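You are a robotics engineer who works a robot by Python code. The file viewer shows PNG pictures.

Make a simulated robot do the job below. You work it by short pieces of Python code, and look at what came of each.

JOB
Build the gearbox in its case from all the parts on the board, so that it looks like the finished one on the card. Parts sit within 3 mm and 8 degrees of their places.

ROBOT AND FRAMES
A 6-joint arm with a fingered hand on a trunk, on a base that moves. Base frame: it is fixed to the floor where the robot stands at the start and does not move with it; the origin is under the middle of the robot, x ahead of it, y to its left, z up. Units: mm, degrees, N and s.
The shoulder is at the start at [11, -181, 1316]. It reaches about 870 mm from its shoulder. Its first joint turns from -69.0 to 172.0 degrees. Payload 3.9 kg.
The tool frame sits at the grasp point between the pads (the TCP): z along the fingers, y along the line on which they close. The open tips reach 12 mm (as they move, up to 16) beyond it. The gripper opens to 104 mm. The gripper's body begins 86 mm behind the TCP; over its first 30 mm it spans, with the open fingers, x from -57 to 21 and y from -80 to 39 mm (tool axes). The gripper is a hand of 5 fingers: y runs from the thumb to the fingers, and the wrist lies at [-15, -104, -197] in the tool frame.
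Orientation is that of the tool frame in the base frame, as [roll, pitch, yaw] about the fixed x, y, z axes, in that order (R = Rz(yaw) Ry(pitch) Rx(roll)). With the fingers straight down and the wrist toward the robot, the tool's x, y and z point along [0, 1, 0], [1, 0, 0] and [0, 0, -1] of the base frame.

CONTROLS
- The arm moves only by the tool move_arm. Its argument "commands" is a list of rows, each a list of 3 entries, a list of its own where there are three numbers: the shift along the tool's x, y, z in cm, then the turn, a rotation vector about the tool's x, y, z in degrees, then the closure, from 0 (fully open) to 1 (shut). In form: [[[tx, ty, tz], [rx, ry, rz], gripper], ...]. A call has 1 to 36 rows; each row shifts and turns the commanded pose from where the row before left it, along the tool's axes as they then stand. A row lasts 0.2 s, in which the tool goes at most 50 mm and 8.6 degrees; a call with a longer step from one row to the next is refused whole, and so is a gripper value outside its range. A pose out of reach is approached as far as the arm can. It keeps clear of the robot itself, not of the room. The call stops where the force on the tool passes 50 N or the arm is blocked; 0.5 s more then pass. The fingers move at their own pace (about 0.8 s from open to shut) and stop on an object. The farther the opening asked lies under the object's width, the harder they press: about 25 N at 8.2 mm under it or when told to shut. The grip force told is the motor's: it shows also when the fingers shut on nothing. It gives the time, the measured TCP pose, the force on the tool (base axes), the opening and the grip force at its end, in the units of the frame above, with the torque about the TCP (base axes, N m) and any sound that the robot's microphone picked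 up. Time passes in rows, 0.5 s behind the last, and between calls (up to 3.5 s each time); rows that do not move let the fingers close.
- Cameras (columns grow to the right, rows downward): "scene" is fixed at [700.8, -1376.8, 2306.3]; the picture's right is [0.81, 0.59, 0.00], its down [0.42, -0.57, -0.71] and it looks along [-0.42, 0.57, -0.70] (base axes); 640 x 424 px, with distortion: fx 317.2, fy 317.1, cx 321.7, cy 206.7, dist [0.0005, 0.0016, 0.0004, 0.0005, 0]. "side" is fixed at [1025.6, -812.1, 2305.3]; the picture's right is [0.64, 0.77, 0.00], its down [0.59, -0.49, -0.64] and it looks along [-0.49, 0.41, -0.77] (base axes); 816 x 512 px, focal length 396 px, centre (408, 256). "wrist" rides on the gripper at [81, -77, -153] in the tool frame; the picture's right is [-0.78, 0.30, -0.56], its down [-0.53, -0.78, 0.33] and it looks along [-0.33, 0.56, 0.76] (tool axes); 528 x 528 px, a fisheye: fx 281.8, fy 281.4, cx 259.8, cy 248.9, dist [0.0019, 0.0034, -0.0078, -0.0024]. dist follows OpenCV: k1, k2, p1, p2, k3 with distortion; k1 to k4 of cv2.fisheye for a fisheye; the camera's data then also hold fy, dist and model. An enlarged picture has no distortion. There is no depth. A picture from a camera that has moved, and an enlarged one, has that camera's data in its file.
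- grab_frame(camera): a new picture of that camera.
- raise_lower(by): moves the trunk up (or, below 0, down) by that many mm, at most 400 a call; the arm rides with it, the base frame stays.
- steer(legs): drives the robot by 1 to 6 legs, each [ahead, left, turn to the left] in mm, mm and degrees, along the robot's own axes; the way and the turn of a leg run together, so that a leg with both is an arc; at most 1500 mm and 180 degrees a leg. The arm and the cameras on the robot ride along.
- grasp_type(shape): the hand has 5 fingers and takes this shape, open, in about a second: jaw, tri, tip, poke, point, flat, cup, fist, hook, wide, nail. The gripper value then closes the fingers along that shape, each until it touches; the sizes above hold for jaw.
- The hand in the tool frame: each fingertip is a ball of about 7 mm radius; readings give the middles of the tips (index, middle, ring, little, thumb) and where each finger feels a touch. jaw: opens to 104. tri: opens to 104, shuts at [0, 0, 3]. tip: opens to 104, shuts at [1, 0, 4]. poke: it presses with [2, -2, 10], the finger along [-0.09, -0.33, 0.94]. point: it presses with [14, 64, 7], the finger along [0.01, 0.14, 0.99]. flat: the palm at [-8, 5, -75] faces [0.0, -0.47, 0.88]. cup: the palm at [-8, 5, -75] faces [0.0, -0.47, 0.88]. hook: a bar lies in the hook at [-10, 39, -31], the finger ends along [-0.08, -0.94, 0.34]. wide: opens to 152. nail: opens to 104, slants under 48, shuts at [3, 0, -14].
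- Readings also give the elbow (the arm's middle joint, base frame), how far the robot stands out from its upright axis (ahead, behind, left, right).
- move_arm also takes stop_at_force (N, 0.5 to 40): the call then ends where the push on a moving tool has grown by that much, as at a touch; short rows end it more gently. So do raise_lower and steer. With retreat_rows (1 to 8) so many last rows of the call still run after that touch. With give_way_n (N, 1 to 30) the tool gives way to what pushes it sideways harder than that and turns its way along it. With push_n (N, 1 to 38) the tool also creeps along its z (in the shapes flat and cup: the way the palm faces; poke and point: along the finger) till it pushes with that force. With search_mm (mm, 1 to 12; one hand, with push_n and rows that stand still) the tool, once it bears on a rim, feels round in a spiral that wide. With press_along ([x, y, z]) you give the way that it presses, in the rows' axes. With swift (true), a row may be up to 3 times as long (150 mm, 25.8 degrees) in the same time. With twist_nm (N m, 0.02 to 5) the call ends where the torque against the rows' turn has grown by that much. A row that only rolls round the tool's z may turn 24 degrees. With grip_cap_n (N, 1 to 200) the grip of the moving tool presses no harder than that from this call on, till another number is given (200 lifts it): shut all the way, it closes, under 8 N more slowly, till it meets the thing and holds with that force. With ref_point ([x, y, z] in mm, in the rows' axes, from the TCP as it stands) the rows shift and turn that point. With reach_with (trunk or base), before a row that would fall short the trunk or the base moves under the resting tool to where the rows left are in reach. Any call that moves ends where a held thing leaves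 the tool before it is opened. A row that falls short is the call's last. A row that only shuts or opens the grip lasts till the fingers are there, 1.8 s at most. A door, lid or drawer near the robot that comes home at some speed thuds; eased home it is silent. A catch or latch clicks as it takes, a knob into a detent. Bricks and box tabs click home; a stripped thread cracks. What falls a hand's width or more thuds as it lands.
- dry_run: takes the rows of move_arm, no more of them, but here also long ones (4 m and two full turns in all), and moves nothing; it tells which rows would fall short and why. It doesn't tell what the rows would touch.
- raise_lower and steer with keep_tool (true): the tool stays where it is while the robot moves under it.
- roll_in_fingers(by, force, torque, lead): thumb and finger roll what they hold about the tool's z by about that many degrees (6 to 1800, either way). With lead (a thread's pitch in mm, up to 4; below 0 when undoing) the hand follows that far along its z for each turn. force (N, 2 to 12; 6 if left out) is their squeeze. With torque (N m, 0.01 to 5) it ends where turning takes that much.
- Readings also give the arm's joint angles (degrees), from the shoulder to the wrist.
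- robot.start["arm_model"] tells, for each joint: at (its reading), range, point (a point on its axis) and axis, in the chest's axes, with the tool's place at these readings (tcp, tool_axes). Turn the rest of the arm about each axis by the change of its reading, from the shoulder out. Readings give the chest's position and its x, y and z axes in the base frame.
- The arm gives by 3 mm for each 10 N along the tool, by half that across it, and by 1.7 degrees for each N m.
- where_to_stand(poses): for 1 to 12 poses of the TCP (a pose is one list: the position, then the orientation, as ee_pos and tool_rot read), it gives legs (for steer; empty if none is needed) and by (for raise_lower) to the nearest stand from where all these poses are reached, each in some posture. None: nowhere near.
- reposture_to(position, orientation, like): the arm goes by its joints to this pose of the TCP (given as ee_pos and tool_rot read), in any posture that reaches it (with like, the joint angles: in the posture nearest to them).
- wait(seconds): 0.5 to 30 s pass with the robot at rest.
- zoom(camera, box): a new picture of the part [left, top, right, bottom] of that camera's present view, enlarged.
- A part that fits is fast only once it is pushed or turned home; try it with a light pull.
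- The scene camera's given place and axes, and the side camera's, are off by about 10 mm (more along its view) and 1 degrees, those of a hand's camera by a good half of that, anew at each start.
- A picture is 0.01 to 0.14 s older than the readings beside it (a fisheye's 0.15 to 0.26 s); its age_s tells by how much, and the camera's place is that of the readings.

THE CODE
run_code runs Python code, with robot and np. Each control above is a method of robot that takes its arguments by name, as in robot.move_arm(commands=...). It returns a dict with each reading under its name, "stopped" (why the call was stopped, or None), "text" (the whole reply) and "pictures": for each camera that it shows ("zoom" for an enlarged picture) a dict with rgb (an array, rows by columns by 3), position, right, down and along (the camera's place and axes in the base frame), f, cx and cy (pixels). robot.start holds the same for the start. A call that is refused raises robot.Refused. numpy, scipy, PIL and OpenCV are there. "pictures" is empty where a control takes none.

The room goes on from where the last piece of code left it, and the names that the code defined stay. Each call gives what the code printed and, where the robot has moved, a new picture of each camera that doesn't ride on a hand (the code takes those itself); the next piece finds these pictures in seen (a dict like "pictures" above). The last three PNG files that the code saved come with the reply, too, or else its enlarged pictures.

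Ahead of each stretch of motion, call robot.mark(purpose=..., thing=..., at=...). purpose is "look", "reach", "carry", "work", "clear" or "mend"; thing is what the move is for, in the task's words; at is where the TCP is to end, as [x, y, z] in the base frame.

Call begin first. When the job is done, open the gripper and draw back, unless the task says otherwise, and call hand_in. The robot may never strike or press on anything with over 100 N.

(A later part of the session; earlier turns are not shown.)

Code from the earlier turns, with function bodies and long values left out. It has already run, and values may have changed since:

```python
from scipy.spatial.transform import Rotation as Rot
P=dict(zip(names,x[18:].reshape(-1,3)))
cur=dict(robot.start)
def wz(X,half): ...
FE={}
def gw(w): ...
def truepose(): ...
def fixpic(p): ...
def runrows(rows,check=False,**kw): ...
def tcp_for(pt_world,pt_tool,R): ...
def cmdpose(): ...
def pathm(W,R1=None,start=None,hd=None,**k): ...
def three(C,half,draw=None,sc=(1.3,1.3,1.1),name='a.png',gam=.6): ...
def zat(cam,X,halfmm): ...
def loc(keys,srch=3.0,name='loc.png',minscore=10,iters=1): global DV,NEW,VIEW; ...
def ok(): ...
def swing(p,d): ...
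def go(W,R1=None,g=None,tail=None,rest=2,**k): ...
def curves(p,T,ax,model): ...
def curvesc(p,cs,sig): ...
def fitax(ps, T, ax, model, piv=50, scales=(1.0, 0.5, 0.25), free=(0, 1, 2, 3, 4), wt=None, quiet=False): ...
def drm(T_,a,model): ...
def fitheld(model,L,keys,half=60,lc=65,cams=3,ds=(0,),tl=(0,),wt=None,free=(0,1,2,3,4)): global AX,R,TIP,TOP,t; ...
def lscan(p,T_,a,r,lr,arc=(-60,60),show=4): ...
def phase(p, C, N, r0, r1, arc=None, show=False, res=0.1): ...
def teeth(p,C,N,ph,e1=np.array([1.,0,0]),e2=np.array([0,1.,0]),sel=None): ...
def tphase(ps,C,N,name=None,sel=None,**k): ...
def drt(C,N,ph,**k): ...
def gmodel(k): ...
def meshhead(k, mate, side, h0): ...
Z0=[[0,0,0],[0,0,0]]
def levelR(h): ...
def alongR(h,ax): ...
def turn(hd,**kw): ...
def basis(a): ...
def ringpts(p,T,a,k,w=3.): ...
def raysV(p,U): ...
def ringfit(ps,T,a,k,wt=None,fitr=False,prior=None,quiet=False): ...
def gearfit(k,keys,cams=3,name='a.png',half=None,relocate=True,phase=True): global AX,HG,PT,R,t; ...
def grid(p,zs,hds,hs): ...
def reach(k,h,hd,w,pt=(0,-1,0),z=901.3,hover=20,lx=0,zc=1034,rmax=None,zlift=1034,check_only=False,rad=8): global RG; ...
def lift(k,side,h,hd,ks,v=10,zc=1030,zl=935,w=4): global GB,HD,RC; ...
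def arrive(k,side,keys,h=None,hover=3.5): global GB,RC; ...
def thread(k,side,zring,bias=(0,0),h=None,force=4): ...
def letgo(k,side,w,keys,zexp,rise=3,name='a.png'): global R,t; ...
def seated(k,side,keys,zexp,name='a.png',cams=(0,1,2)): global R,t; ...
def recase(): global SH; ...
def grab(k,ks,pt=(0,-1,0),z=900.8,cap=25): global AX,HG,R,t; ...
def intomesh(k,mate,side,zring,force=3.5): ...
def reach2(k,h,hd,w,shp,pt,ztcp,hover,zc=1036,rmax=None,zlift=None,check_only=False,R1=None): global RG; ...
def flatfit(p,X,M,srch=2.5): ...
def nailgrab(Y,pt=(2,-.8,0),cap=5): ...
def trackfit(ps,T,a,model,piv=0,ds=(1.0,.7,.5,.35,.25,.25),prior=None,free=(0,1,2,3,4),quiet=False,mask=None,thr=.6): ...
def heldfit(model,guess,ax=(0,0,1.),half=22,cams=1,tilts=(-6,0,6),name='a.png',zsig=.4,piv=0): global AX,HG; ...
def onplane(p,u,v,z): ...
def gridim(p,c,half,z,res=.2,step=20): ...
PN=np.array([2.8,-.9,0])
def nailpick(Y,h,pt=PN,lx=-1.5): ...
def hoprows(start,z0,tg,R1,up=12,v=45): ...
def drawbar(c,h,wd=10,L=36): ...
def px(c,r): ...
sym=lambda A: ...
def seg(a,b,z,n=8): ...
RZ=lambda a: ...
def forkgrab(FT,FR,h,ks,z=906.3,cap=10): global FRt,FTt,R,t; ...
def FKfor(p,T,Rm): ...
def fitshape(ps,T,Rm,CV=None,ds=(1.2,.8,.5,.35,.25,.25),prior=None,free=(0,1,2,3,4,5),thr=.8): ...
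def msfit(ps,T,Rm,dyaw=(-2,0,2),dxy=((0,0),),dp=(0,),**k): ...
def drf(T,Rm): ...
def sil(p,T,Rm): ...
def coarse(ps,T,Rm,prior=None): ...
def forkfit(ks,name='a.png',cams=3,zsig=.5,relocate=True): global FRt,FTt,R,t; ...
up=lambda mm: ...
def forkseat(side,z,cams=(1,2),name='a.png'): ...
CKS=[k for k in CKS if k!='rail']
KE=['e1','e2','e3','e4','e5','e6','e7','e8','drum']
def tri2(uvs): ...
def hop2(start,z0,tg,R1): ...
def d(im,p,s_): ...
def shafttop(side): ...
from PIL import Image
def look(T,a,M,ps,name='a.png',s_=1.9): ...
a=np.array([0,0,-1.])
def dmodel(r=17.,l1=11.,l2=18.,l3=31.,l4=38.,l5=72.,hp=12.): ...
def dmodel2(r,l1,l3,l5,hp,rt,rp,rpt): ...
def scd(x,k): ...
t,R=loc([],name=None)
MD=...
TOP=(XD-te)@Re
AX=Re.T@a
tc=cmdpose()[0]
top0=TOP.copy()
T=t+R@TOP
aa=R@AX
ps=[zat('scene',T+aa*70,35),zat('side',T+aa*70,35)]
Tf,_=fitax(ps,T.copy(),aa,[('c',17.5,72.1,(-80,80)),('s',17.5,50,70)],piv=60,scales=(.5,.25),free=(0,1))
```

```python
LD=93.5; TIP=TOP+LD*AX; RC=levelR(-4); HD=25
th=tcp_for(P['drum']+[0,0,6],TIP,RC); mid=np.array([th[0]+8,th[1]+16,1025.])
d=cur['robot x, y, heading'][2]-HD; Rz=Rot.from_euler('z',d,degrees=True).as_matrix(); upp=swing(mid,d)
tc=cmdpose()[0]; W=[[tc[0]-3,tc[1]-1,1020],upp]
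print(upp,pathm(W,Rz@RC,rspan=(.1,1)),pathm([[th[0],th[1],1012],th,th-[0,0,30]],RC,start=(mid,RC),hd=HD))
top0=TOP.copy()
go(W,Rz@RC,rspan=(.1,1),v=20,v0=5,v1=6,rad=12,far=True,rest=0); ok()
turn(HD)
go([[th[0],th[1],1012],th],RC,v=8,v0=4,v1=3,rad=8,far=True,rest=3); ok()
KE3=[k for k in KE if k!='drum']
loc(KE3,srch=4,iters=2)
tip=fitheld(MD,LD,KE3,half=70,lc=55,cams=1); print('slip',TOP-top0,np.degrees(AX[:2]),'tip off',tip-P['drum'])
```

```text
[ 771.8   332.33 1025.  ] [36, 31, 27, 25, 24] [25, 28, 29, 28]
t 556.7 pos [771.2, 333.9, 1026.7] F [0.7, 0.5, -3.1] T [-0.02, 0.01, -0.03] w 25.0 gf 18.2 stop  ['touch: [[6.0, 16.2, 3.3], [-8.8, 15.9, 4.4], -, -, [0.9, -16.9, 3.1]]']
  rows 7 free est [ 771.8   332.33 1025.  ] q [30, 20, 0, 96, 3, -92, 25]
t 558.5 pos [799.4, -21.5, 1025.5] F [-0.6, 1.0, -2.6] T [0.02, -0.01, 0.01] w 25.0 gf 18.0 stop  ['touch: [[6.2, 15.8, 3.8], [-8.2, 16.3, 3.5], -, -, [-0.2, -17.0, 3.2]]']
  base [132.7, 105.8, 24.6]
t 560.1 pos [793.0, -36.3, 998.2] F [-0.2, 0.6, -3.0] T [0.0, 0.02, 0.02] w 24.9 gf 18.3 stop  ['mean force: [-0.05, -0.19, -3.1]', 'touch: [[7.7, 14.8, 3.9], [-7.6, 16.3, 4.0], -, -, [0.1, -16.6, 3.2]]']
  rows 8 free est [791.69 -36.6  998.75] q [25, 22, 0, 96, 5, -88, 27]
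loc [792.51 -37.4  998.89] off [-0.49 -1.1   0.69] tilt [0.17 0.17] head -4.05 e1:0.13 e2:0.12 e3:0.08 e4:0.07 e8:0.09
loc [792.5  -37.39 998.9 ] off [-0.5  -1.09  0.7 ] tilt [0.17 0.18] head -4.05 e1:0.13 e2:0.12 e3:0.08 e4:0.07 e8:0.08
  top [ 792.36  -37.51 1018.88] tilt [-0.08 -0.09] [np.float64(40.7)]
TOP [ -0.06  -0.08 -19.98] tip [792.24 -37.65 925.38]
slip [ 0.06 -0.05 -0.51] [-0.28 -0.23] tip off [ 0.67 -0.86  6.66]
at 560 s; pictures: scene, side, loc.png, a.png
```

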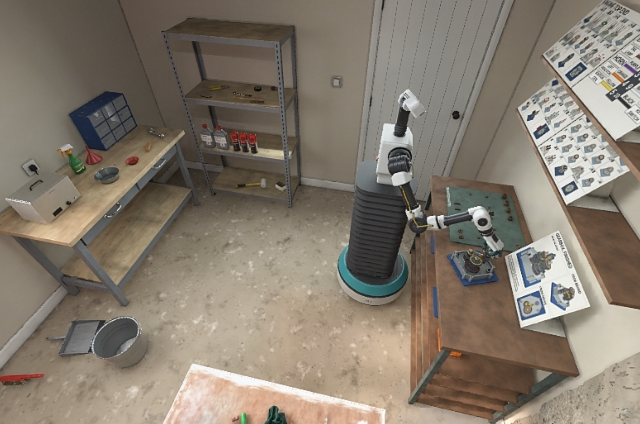

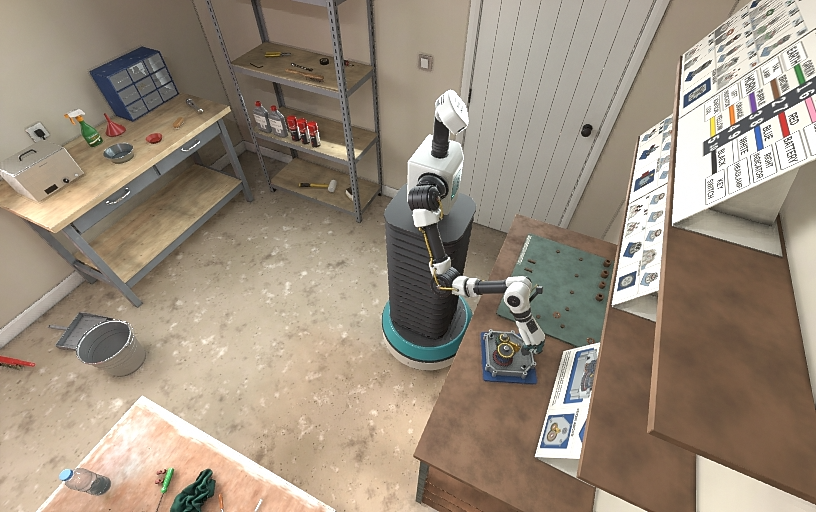

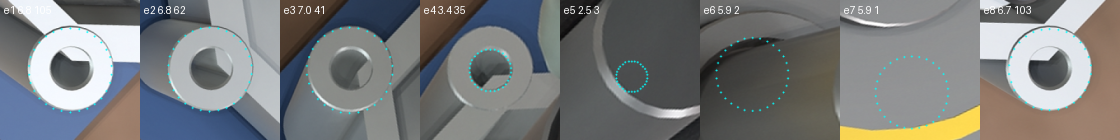

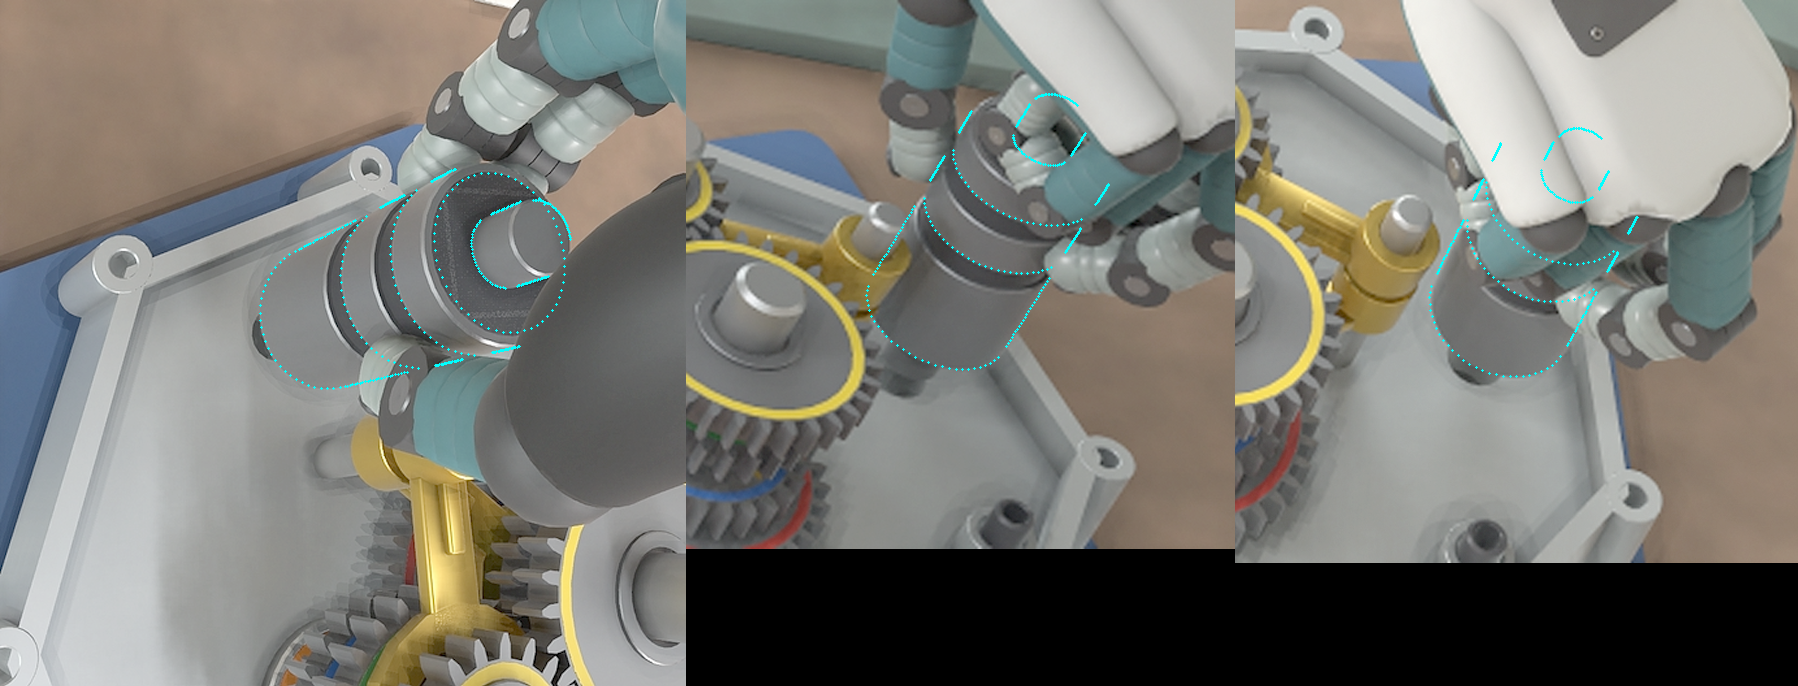

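```python
RC=levelR(-4); a_=tcp_for(P['drum']+[0,0,2.5],TIP,RC); b_=tcp_for(P['drum']+[0,0,-21],TIP,RC)
robot.mark(purpose='carry',thing='drum',at=np.round(b_,1).tolist())
go([a_,b_],RC,rspan=(0,.1),v=3.5,v0=1.5,v1=2.5,w=2,rad=.5,kw=dict(stop_at_force=3),rest=2)
KE4=['e1','e2','e3','e4','e8']
tip=fitheld(MD,LD,KE4,half=70,lc=45,cams=1); print(np.degrees(AX[:2]),'tip off',tip-P['drum'])
```

```text
t 562.8 pos [792.2, -35.1, 971.8] F [0.1, -0.5, 0.3] T [-0.01, -0.01, -0.01] w 24.9 gf 18.0 stop  ['mean force: [0.15, 0.21, -1.71]', 'touch: [[8.1, 15.3, 3.7], [-8.7, 15.7, 3.7], -, -, [0.6, -16.7, 3.1]]']
  rows 10 free est [791.74 -36.65 971.24] q [23, 21, 0, 94, 4, -84, 27]
loc [791.5  -37.04 971.74] off [-0.7  -1.94 -0.06] tilt [0.19 0.13] head -4.08 e1:0.27 e2:0.11 e3:0.09 e4:5.73 e8:0.12
  top [791.2  -36.99 991.74] tilt [-0.12  0.15] [np.float64(38.6)]
TOP [  0.07  -0.24 -19.99] tip [791.   -36.75 898.24]
[-0.   -0.31] tip off [ -0.57   0.05 -20.48]
at 564 s; pictures: scene, side, a.png
```

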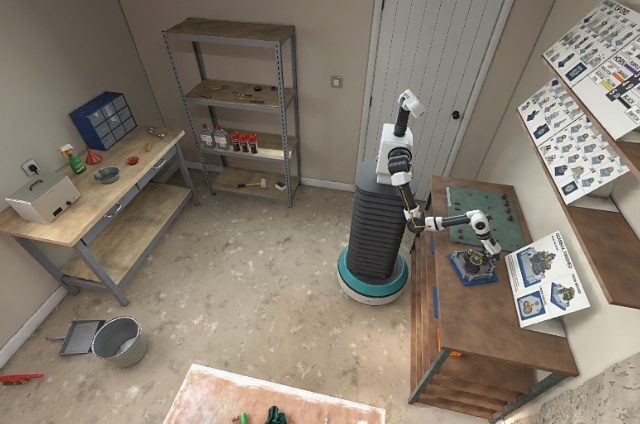

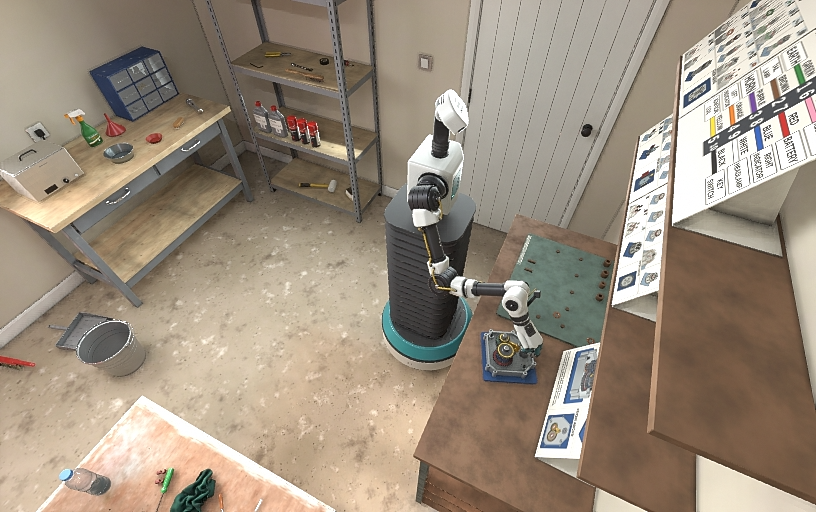

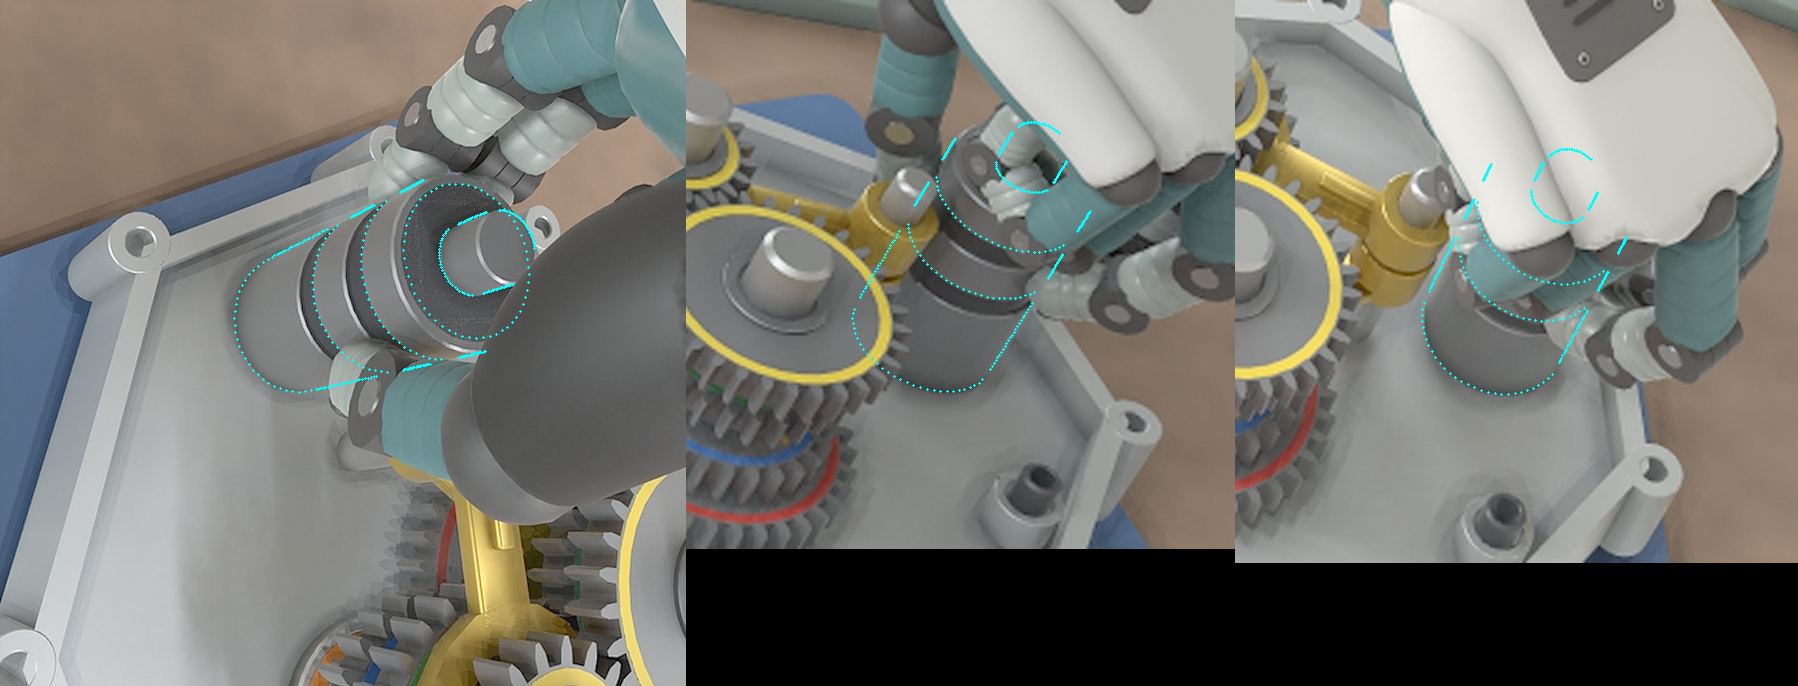

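```python
robot.mark(purpose='work',thing='drum',at=np.round(truepose()[0]-[0,0,1],1).tolist())
runrows([[up(-.8),[0,0,0],1.0],[up(-.8),[0,0,0],1.0],Z0+[1.0]],stop_at_force=4)
tip=fitheld(MD,LD,['e1','e2','e3','e8'],half=70,lc=45,cams=1); print('tip off',tip-P['drum'],cur['wrist_force'])
```

```text
t 565.2 pos [792.2, -34.7, 971.5] F [1.9, 0.5, 2.8] T [0.02, 0.02, 0.0] w 24.9 gf 17.7 stop  ['touch: [[6.6, 15.9, 4.5], [-7.6, 16.3, 4.0], -, -, [1.5, -16.8, 3.7]]']
  rows 3 free est [791.5  -37.04 970.14] head -4.1 q [23, 21, 0, 94, 4, -84, 27]
loc [791.61 -37.56 971.48] off [-0.59 -2.86 -0.02] tilt [0.26 0.15] head -4.02 e1:0.07 e2:0.08 e3:0.06 e8:0.05
  top [791.44 -37.71 991.47] tilt [-0.24  0.21] [np.float64(38.4)]
TOP [ -0.1   -0.07 -19.99] tip [791.06 -37.37 897.97]
tip off [ -0.51  -0.57 -20.75] [1.9, 0.5, 2.8]
at 567 s; pictures: scene, side, a.png
```

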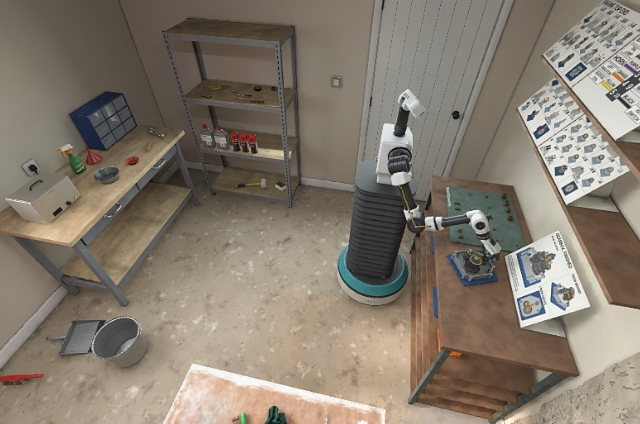

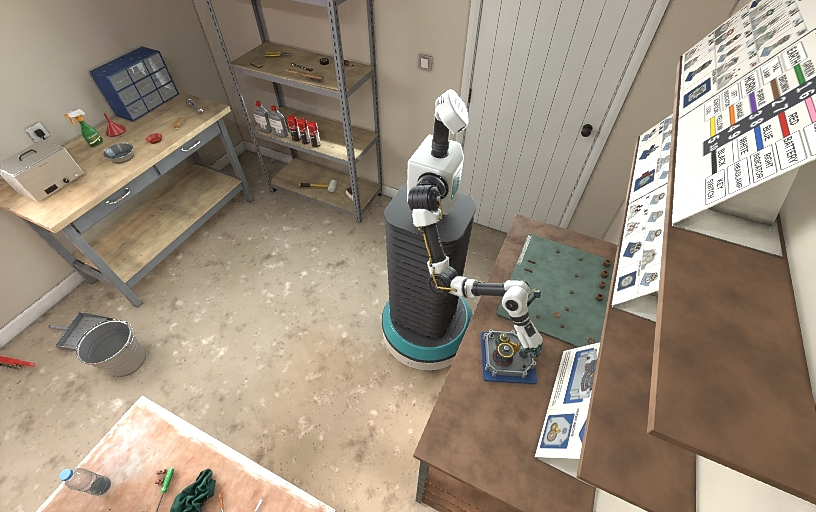

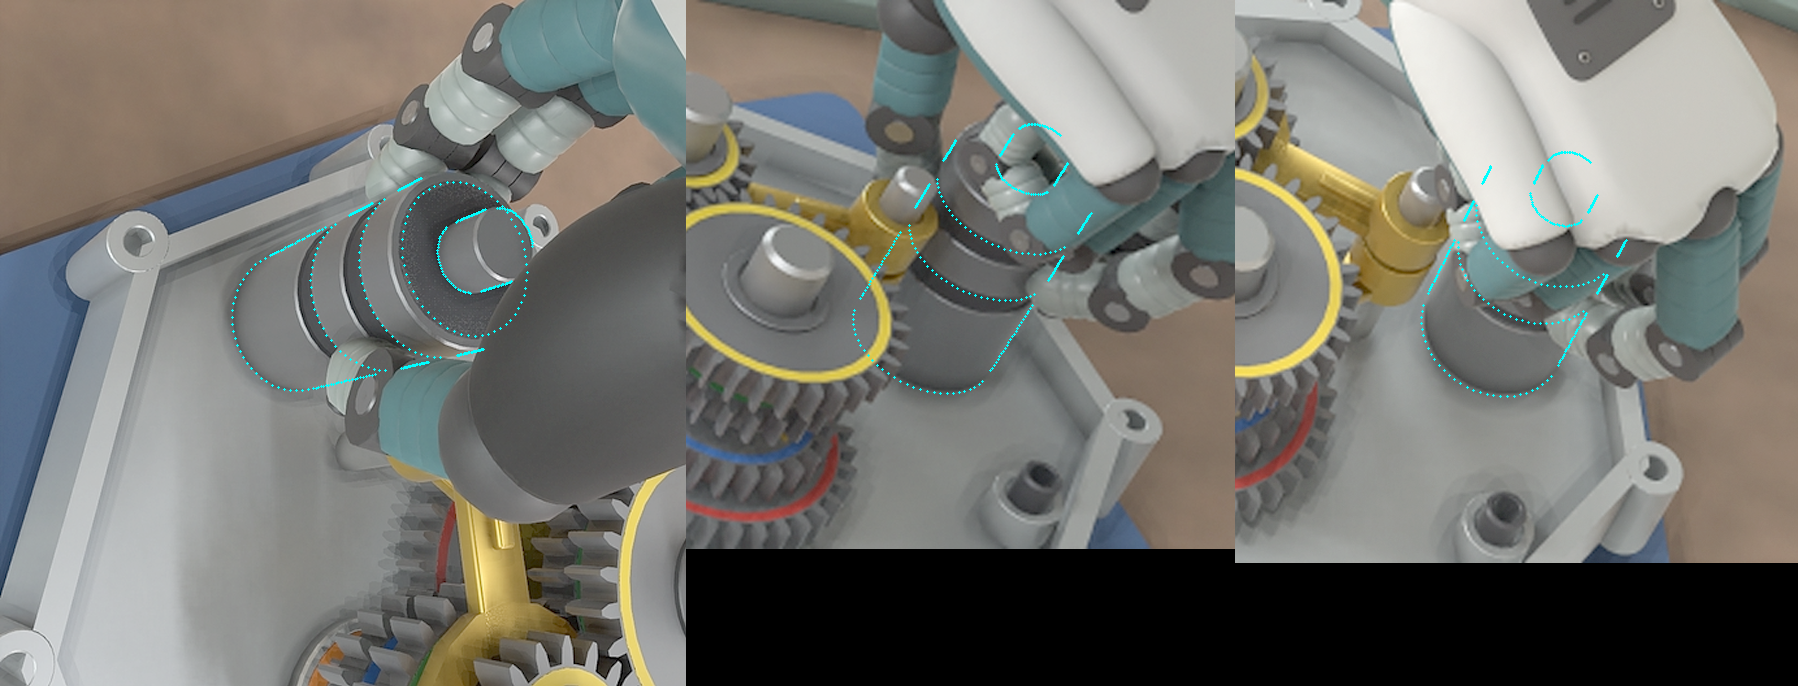

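```python
robot.mark(purpose='clear',thing='drum',at=np.round(truepose()[0]+[0,0,3],1).tolist())
runrows([[up(1.5),[0,0,0],gw(48)],[up(1.5),[0,0,0],gw(48)],Z0+[gw(48)],Z0+[gw(48)]]); ok()
TOP=TOP+[0,0,1.5]
tip=fitheld(MD,LD,['e1','e2','e3','e8'],half=70,lc=45,cams=1); print('tip off',tip-P['drum'],cur['fingertips'])
KE=[k for k in KE if k!='drum']; CKS=[k for k in CKS if k!='drum']
hs=[30,40,50,60,70,80,90,100]
grid(P['wash1'],[884,920,1020],[24,28,32,36,40,44,48,52],hs)
grid(P['wash2'],[884,920,1020],[32,36,40,44,48,52,56,60,64],hs)
grid(P['bL'],[988,1020],[20,22,24,26,28,30,32],hs)
grid(P['bR'],[988,1020],[16,18,20,22,24,26],hs)
```

```text
t 568.0 pos [791.7, -35.6, 972.3] F [-0.1, 0.2, 1.1] T [0.0, 0.0, 0.03] w 48.8 gf 0.0 stop  ['mean force: [-0.03, -0.16, -0.42]']
  rows 4 free est [791.61 -37.56 974.48] head -4.0 q [23, 21, 0, 94, 4, -84, 27]
loc [791.52 -38.08 972.29] off [-0.18 -2.48 -0.01] tilt [0.21 0.13] head -4.13 e1:0.11 e2:0.10 e3:0.11 e8:0.06
  top [791.75 -37.94 990.64] tilt [-0.31  0.46] [np.float64(41.7)]
TOP [  0.2    0.28 -18.35] tip [791.25 -37.19 897.14]
tip off [ -0.31  -0.4  -21.58] [[7.5, 31.6, 4.1], [-8.6, 32.0, 3.1], [-24.8, -6.7, -58.7], [-36.2, -7.8, -64.3], [0.2, -32.6, 2.9]]
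        30   40   50   60   70   80   90  100
  24    -5   -2    1    7   14   18   16    6
  28    -7   -3    0    6   13   18   15   12
  32    -6   -1    3    8   14   18   14   11
  36    -2    2    8   13   19   18   15   11
  40     4   10   16   21   23   21   17   13
  44    14   20   26   27   27   24   21   16
  48    24   28   31   30   28   28   27   21
  52    28   26   21   17   16   16   17   20
        30   40   50   60   70   80   90  100
  32     .    .    .    .    .    .    .    .
  36     .    .    .    .    .    .    .    .
  40     .    .    .    .    .    .    .    .
  44     8    .    .    .    .    .    .    .
  48    22   16    .    .    .    .    .    .
  52    30   27   18    .    .    .    .    .
  56    29   27   25   13    .    .    .    .
  60    20   18   17   17    .    .    .    .
  64     9    6    6    7    9    .    .    .
        30   40   50   60   70   80   90  100
  20    29   26   25   25   25   18   11    4
  22    22   19   18   19   21   22   14    6
  24    13   10   10   11   14   18   18   10
  26     0   -3   -1    2    7   11   16   13
  28     .    .    .  -16   -2    4   10   15
  30     .    .    .    .    .   -5    2    9
  32     .    .    .    .    .    .   -6    2
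        30   40   50   60   70   80   90  100
  16    30   29   26   22   17   12    6    1
  18    32   30   29   25   19   13    7    1
  20    27   25   25   26   22   15    8    2
  22    21   19   19   21   23   18   10    3
  24    13   12   13   15   18   21   13    5
  26     4    3    5    8   12   16   16    7
at 568 s; pictures: scene, side, a.png
```

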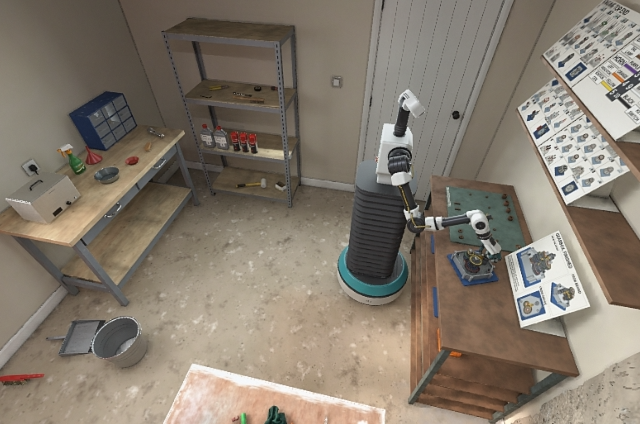

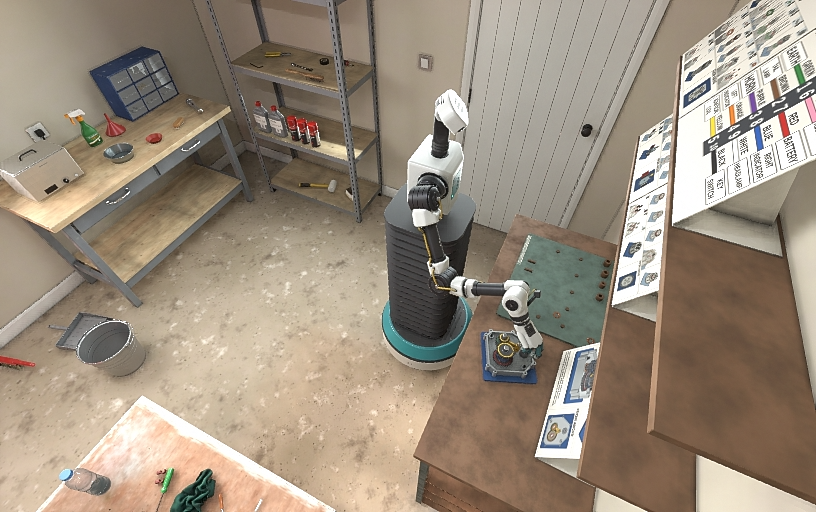

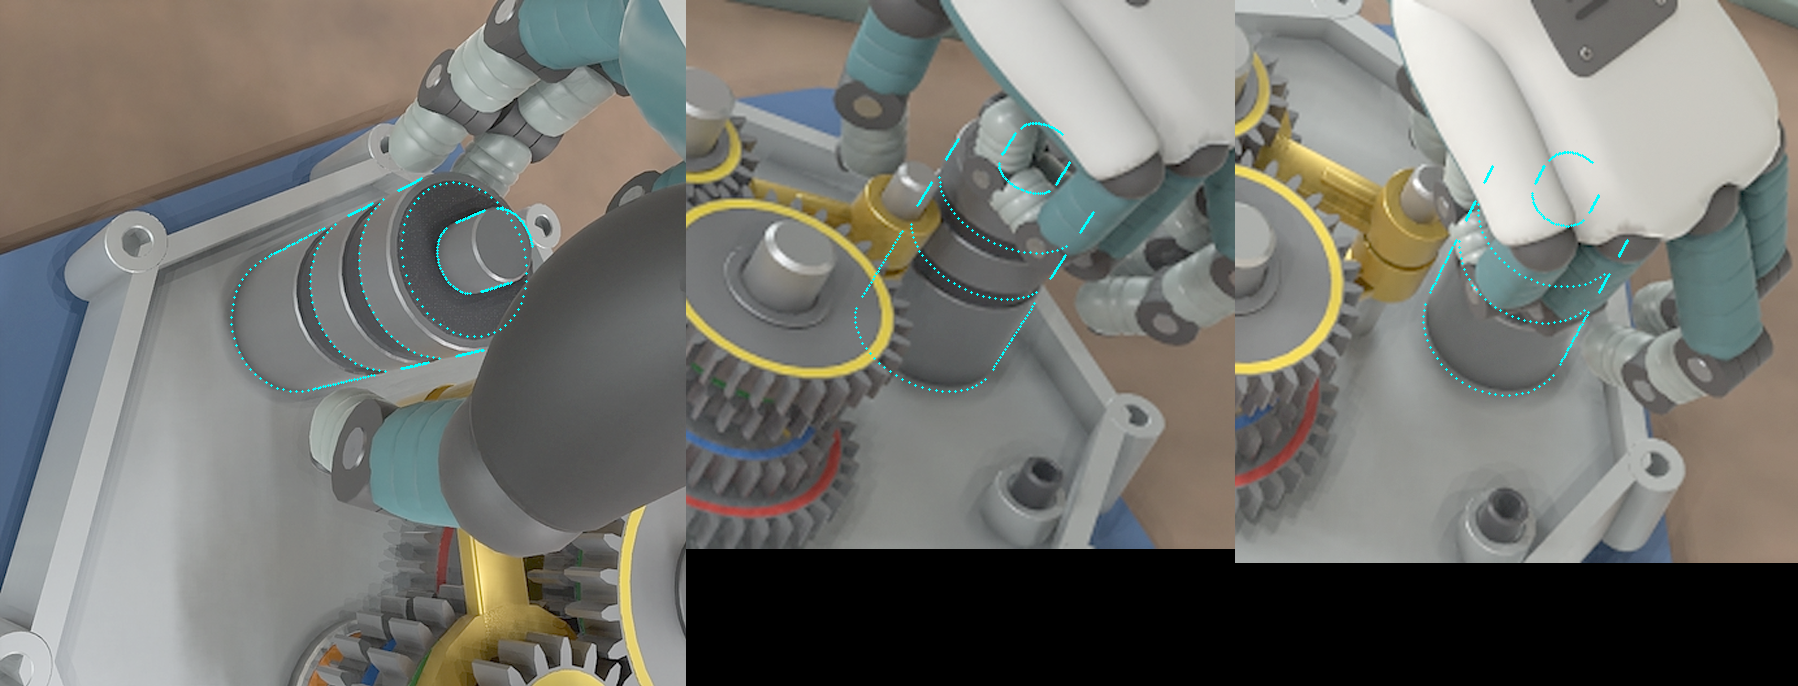

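```python
print([n for n in ('tri','triang','raysV','ray','campose','onplane','CARD','card') if n in globals()])
pa=zat('scene',np.array([930,130,960.]),190); pb=zat('side',np.array([930,130,960.]),190)
Image.fromarray(pa['rgb']).save('b.png'); Image.fromarray(pb['rgb']).save('c.png')
```

```text
['tri', 'raysV', 'ray', 'campose', 'onplane']
at 568 s; pictures: b.png, c.png
```

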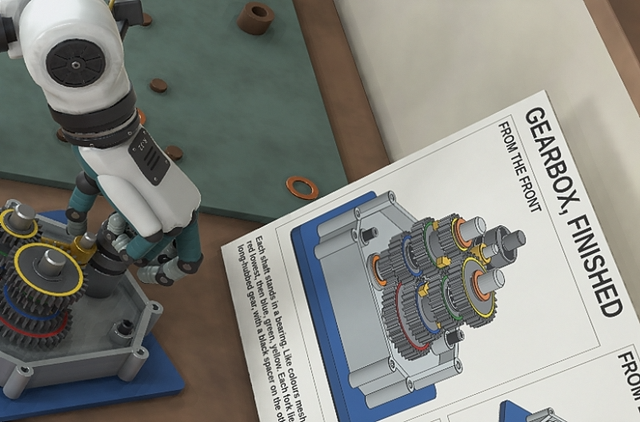

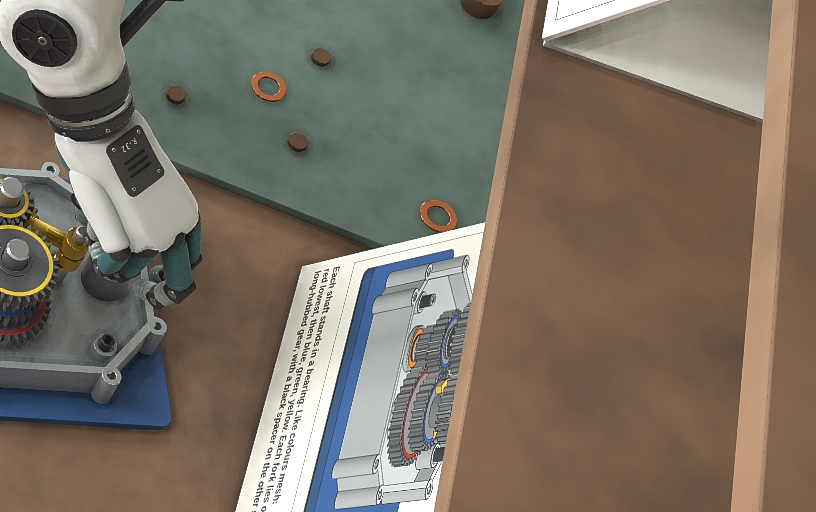

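```python
def rr(p,u,v):
    o,d=raysV(p,np.array([[u,v]],float)); return o,d[0]/np.linalg.norm(d[0])
def mid2(r1,r2):
    (o1,d1),(o2,d2)=r1,r2; s=np.linalg.lstsq(np.c_[d1,-d2],o2-o1,rcond=None)[0]; A=o1+d1*s[0]; B=o2+d2*s[1]; return (A+B)/2,np.linalg.norm(A-B)
c0,e=mid2(rr(pa,221,246),rr(pb,302,266)); print(c0,e)
# plane of the edge in the side camera, cut by the scene ray through the top corner
o,d1=rr(pb,302,266); _,d2=rr(pb,484,222); n=np.cross(d1,d2); o2,d=rr(pa,545,90); c1=o2+d*((o-o2)@n)/(d@n); print(c1)
UV=Rot.from_euler('z',-24,degrees=True).as_matrix()
print('uv card',UV@c0,UV@c1,'wash2',UV@P['wash2'])
```

```text
[876.78 109.38 887.92] 0.375203070662108
[1007.03  129.59 1176.16]
uv card [ 845.47 -256.69  887.92] [ 972.67 -291.21 1176.16] wash2 [ 932.6  -168.16  891.3 ]
at 568 s; pictures: none, as the robot has not moved
```

```python
reach2('wash1',68,44,38,'nail',(2.6,-.9),883,16,zc=1034,rmax=690,check_only=True)
reach2('wash1',68,44,38,'nail',(2.6,-.9),883,16,zc=1034,rmax=690)
t,R=loc([],name=None)
MW=[('c',14,0,(-90,90)),('c',14,0,(90,270)),('c',9,0,(-90,90)),('c',9,0,(90,270))]
print(P['wash1'],FE['wash1'],PN)
p=fixpic(wz(P['wash1'],24)); X=flatfit(p,[*P['wash1'][:2],891.9],MW); print('in tool',(X-t)@R,cur['fingertips'])
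three(X,30,drm(X,a,MW))
recase()
```

```text
up [ 766.04    3.49 1034.  ] margins [29, 26, 26, 27, 27, 27, 27, 27, 26] [28, 31, 36, 39, 37, 36]
  up [ 766.04    3.49 1034.  ] margins [29, 26, 26, 27, 27, 27, 27, 27, 26] [28, 31, 36, 39, 37, 36]
t 570.2 pos [767.5, 4.2, 1034.9] F [0.3, 0.2, 0.6] T [-0.02, 0.01, 0.0] w 48.8 gf 0.1 stop  []
  rows 9 free est [ 766.04    3.49 1034.  ] q [28, 33, 0, 100, 47, -90, -14]
shape nail [-0.2, -0.2, -1.0]
t 572.7 pos [764.1, 219.0, 1035.2] F [-0.3, -0.2, -1.6] T [0.01, 0.02, 0.0] w 91.2 gf 0.1 stop  []
  base [135.9, 104.3, 44.2]
t 574.8 pos [763.6, 219.9, 898.9] F [0.0, -0.3, -0.1] T [0.03, -0.01, 0.01] w 37.9 gf 0.0 stop  ['mean force: [-0.12, 0.06, 0.2]']
  rows 9 free est [764.04 219.67 899.  ] q [20, 27, 0, 88, 42, -74, -24]
loc [763.6 219.9 898.9] off [-0. -0.  0.] tilt [-0.26 -0.11] head 68.00 
[761.29 219.81 891.3 ] ([(8, 10), (13, 15)], 'c') [ 2.8 -0.9  0. ]
fit top [761.05 220.89 891.9 ] tilt [0. 0.] score 16.9
in tool [ 2.71 -0.01  7.01] [[1.5, 26.3, -14.1], [-8.4, -3.5, -47.5], [-24.7, -7.1, -55.1], [-36.7, -8.0, -62.0], [1.3, -26.7, -15.6]]
case [-4.6  -8.39  1.09] e1:0.7 e2:0.7 e4:0.4 e5:1.1 e6:0.6 e7:0.3 e8:0.3 e1:0.5 e2:2.3 e4:0.5 e5:1.1 e6:0.2 e7:0.1 e8:0.5
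case moved [-0.25  0.47  0.  ]
at 575 s; pictures: scene, side, a.png
```

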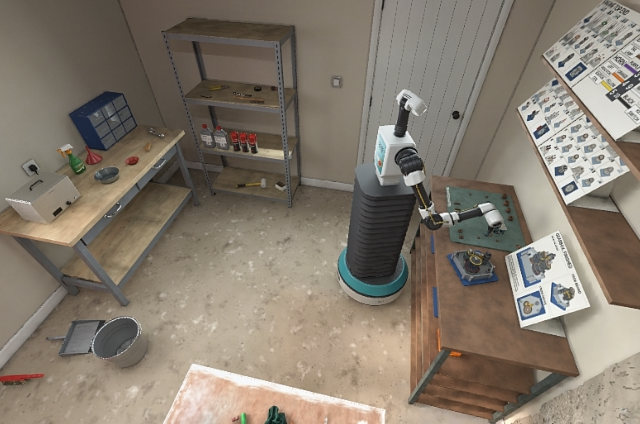

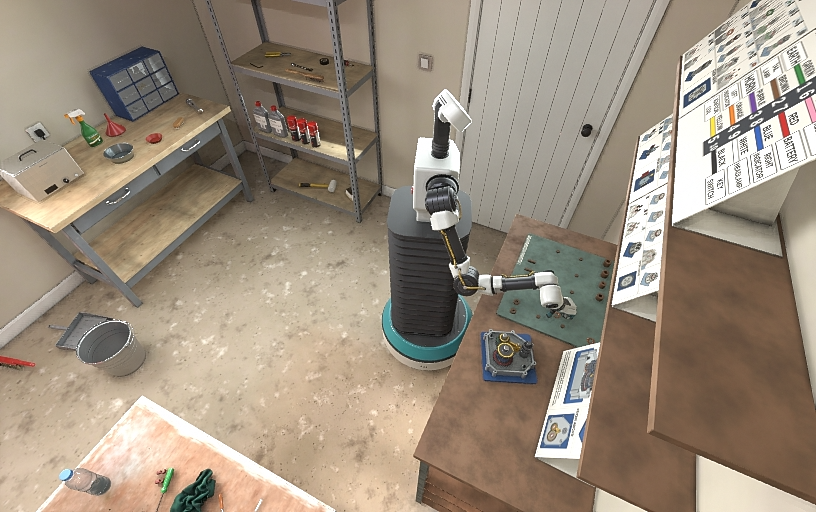

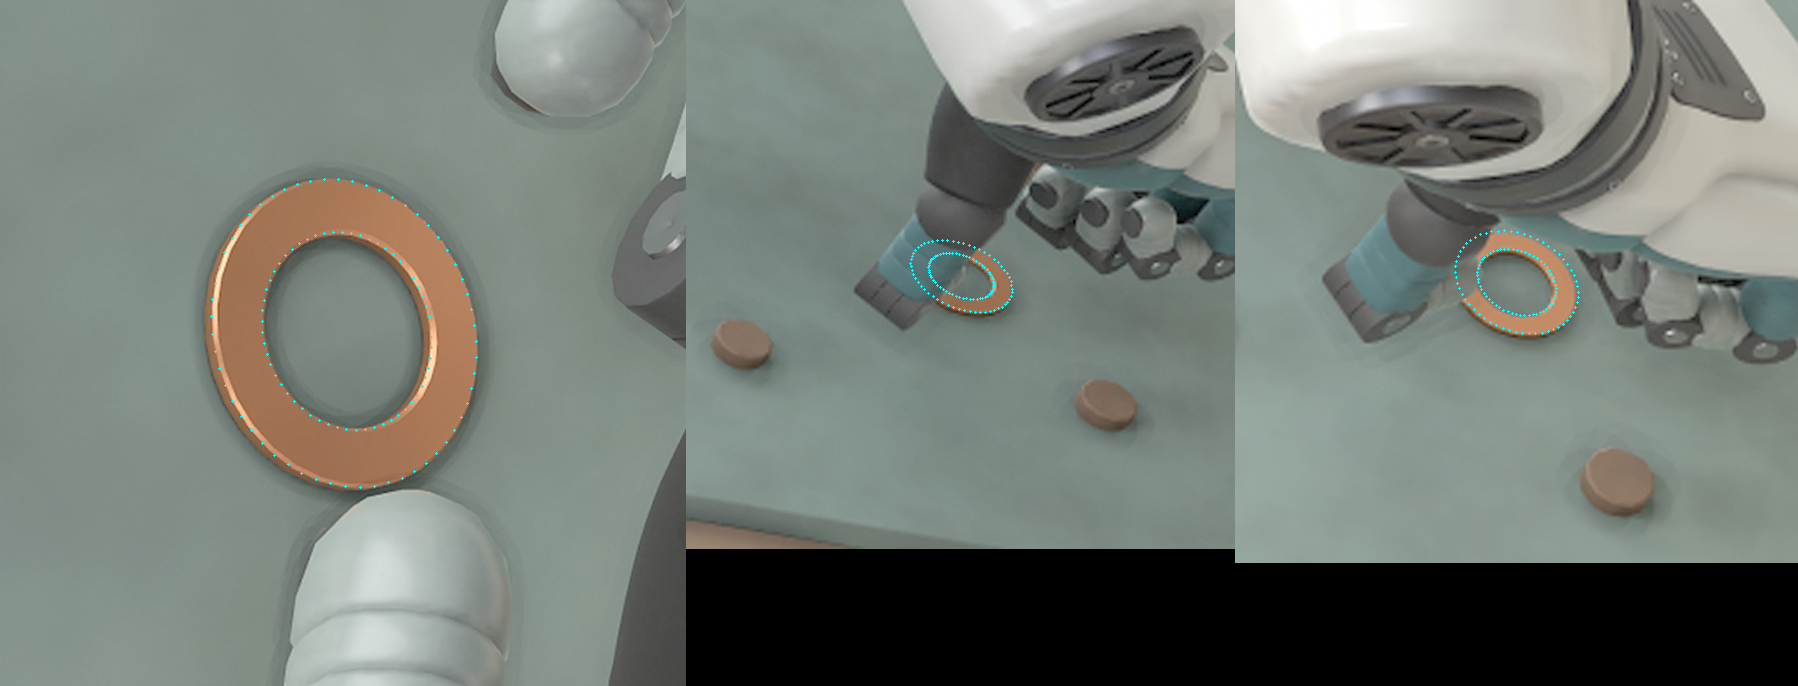

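```python
nailpick(X,68,pt=(2.4,-.6),lx=-2)
print(cur['stopped'],cur['fingertips'],cur.get('touch'))
t,R=loc([],name=None)
p=fixpic(wz(X,24)); X1=flatfit(p,X,MW); print('in tool',(X1-t)@R)
three(X1,30,drm(X1,a,MW))
```

```text
t 576.5 pos [763.7, 219.3, 883.9] F [0.6, -0.3, 1.0] T [-0.04, 0.02, 0.02] w 37.8 gf 0.0 stop stopped in row 5: the force on the tool changed by as much as was aske ['touch: [-, -, -, -, [1.0, -28.1, -7.0]]']
  rows 5 NOT free est [763.7 219.3 883.9] q [18, 27, 0, 87, 43, -70, -26]
stopped in row 5: the force on the tool changed by as much as was asked; the commanded pose now lies on the row's line, as far along as the tool got [[1.5, 26.3, -14.1], [-8.4, -3.5, -47.5], [-24.7, -7.1, -55.1], [-36.7, -8.0, -62.0], [1.5, -27.1, -14.8]] [None, None, None, None, [1.0, -28.1, -7.0]]
loc [763.7 219.3 883.9] off [-0. -0.  0.] tilt [0.7  1.98] head 67.90 
fit top [761.09 219.29 891.9 ] tilt [0. 0.] score 16.5
in tool [ 2.43 -0.7  -8.03]
at 577 s; pictures: scene, side, a.png
```

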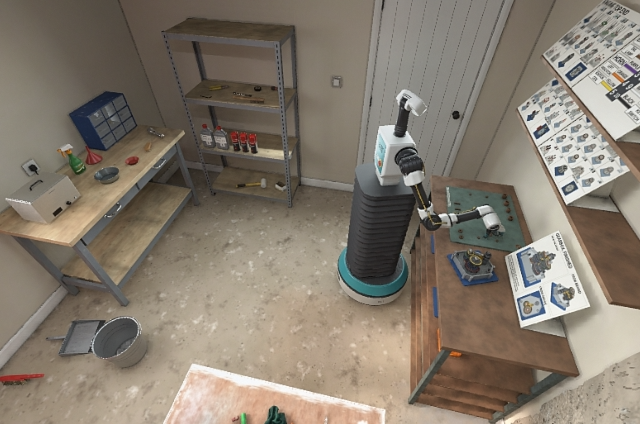

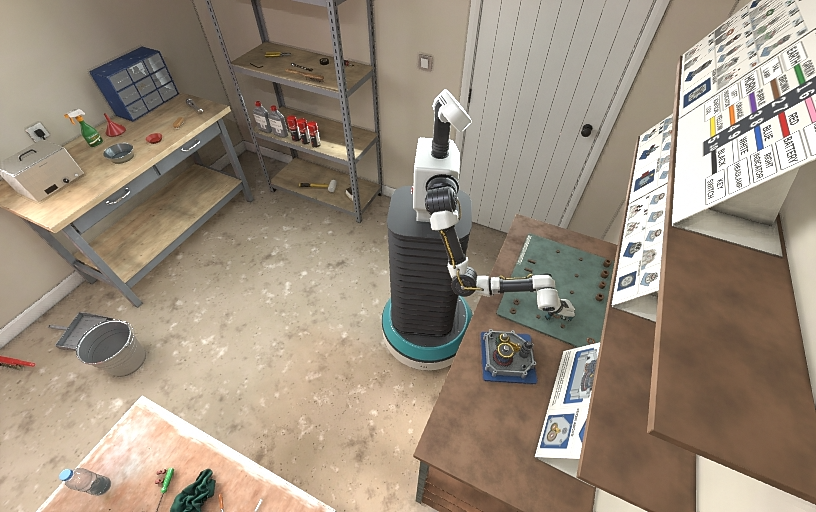

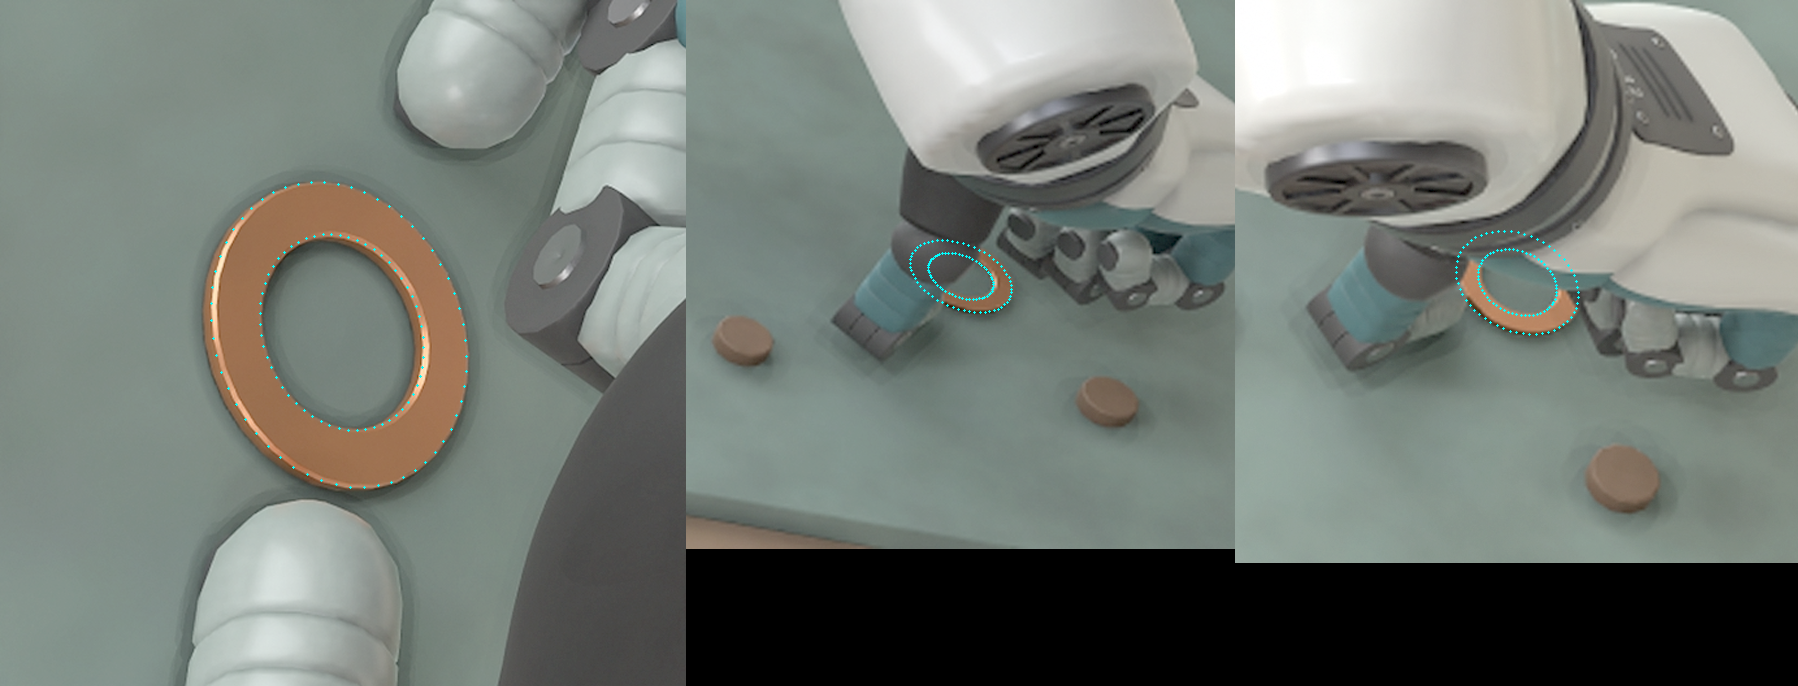

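```python
runrows([Z0+[1.0]]*2,grip_cap_n=5,push_n=3)
print(cur['stopped'],cur['fingertips'],cur.get('touch'))
t,R=loc([],name=None)
T1,a1=heldfit(MW,(X1-t)@R,ax=R.T@a,tilts=(0,),zsig=2)
```

```text
t 578.5 pos [764.2, 219.8, 883.7] F [-0.2, -1.1, 4.2] T [-0.03, 0.0, 0.0] w 21.2 gf 5.0 stop  ['mean force: [0.33, -0.68, 3.25]', 'touch: [[1.7, 13.6, -7.2], -, -, -, [2.7, -15.6, -7.3]]']
  rows 2 NOT free est [764.2 219.8 883.7] head 68.0 q [18, 27, 0, 86, 43, -70, -26]
None [[3.2, 18.2, -13.7], [-9.4, -2.6, -56.3], [-24.3, -7.1, -63.0], [-35.8, -6.8, -68.0], [2.8, -20.1, -14.9]] [[1.7, 13.6, -7.2], None, None, None, [2.7, -15.6, -7.3]]
loc [764.2 219.8 883.7] off [-0. -0.  0.] tilt [0.73 2.08] head 68.00 
  in tool [ 2.38 -0.4  -7.23] [-0.41 -2.17] 12.2
  in tool [ 1.72  0.17 -6.06] [-0.18 -1.1 ] 12.1
  in tool [ 1.92 -0.04 -6.47] [-0.01 -1.29] 11.9
at 579 s; pictures: scene, side, a.png
```

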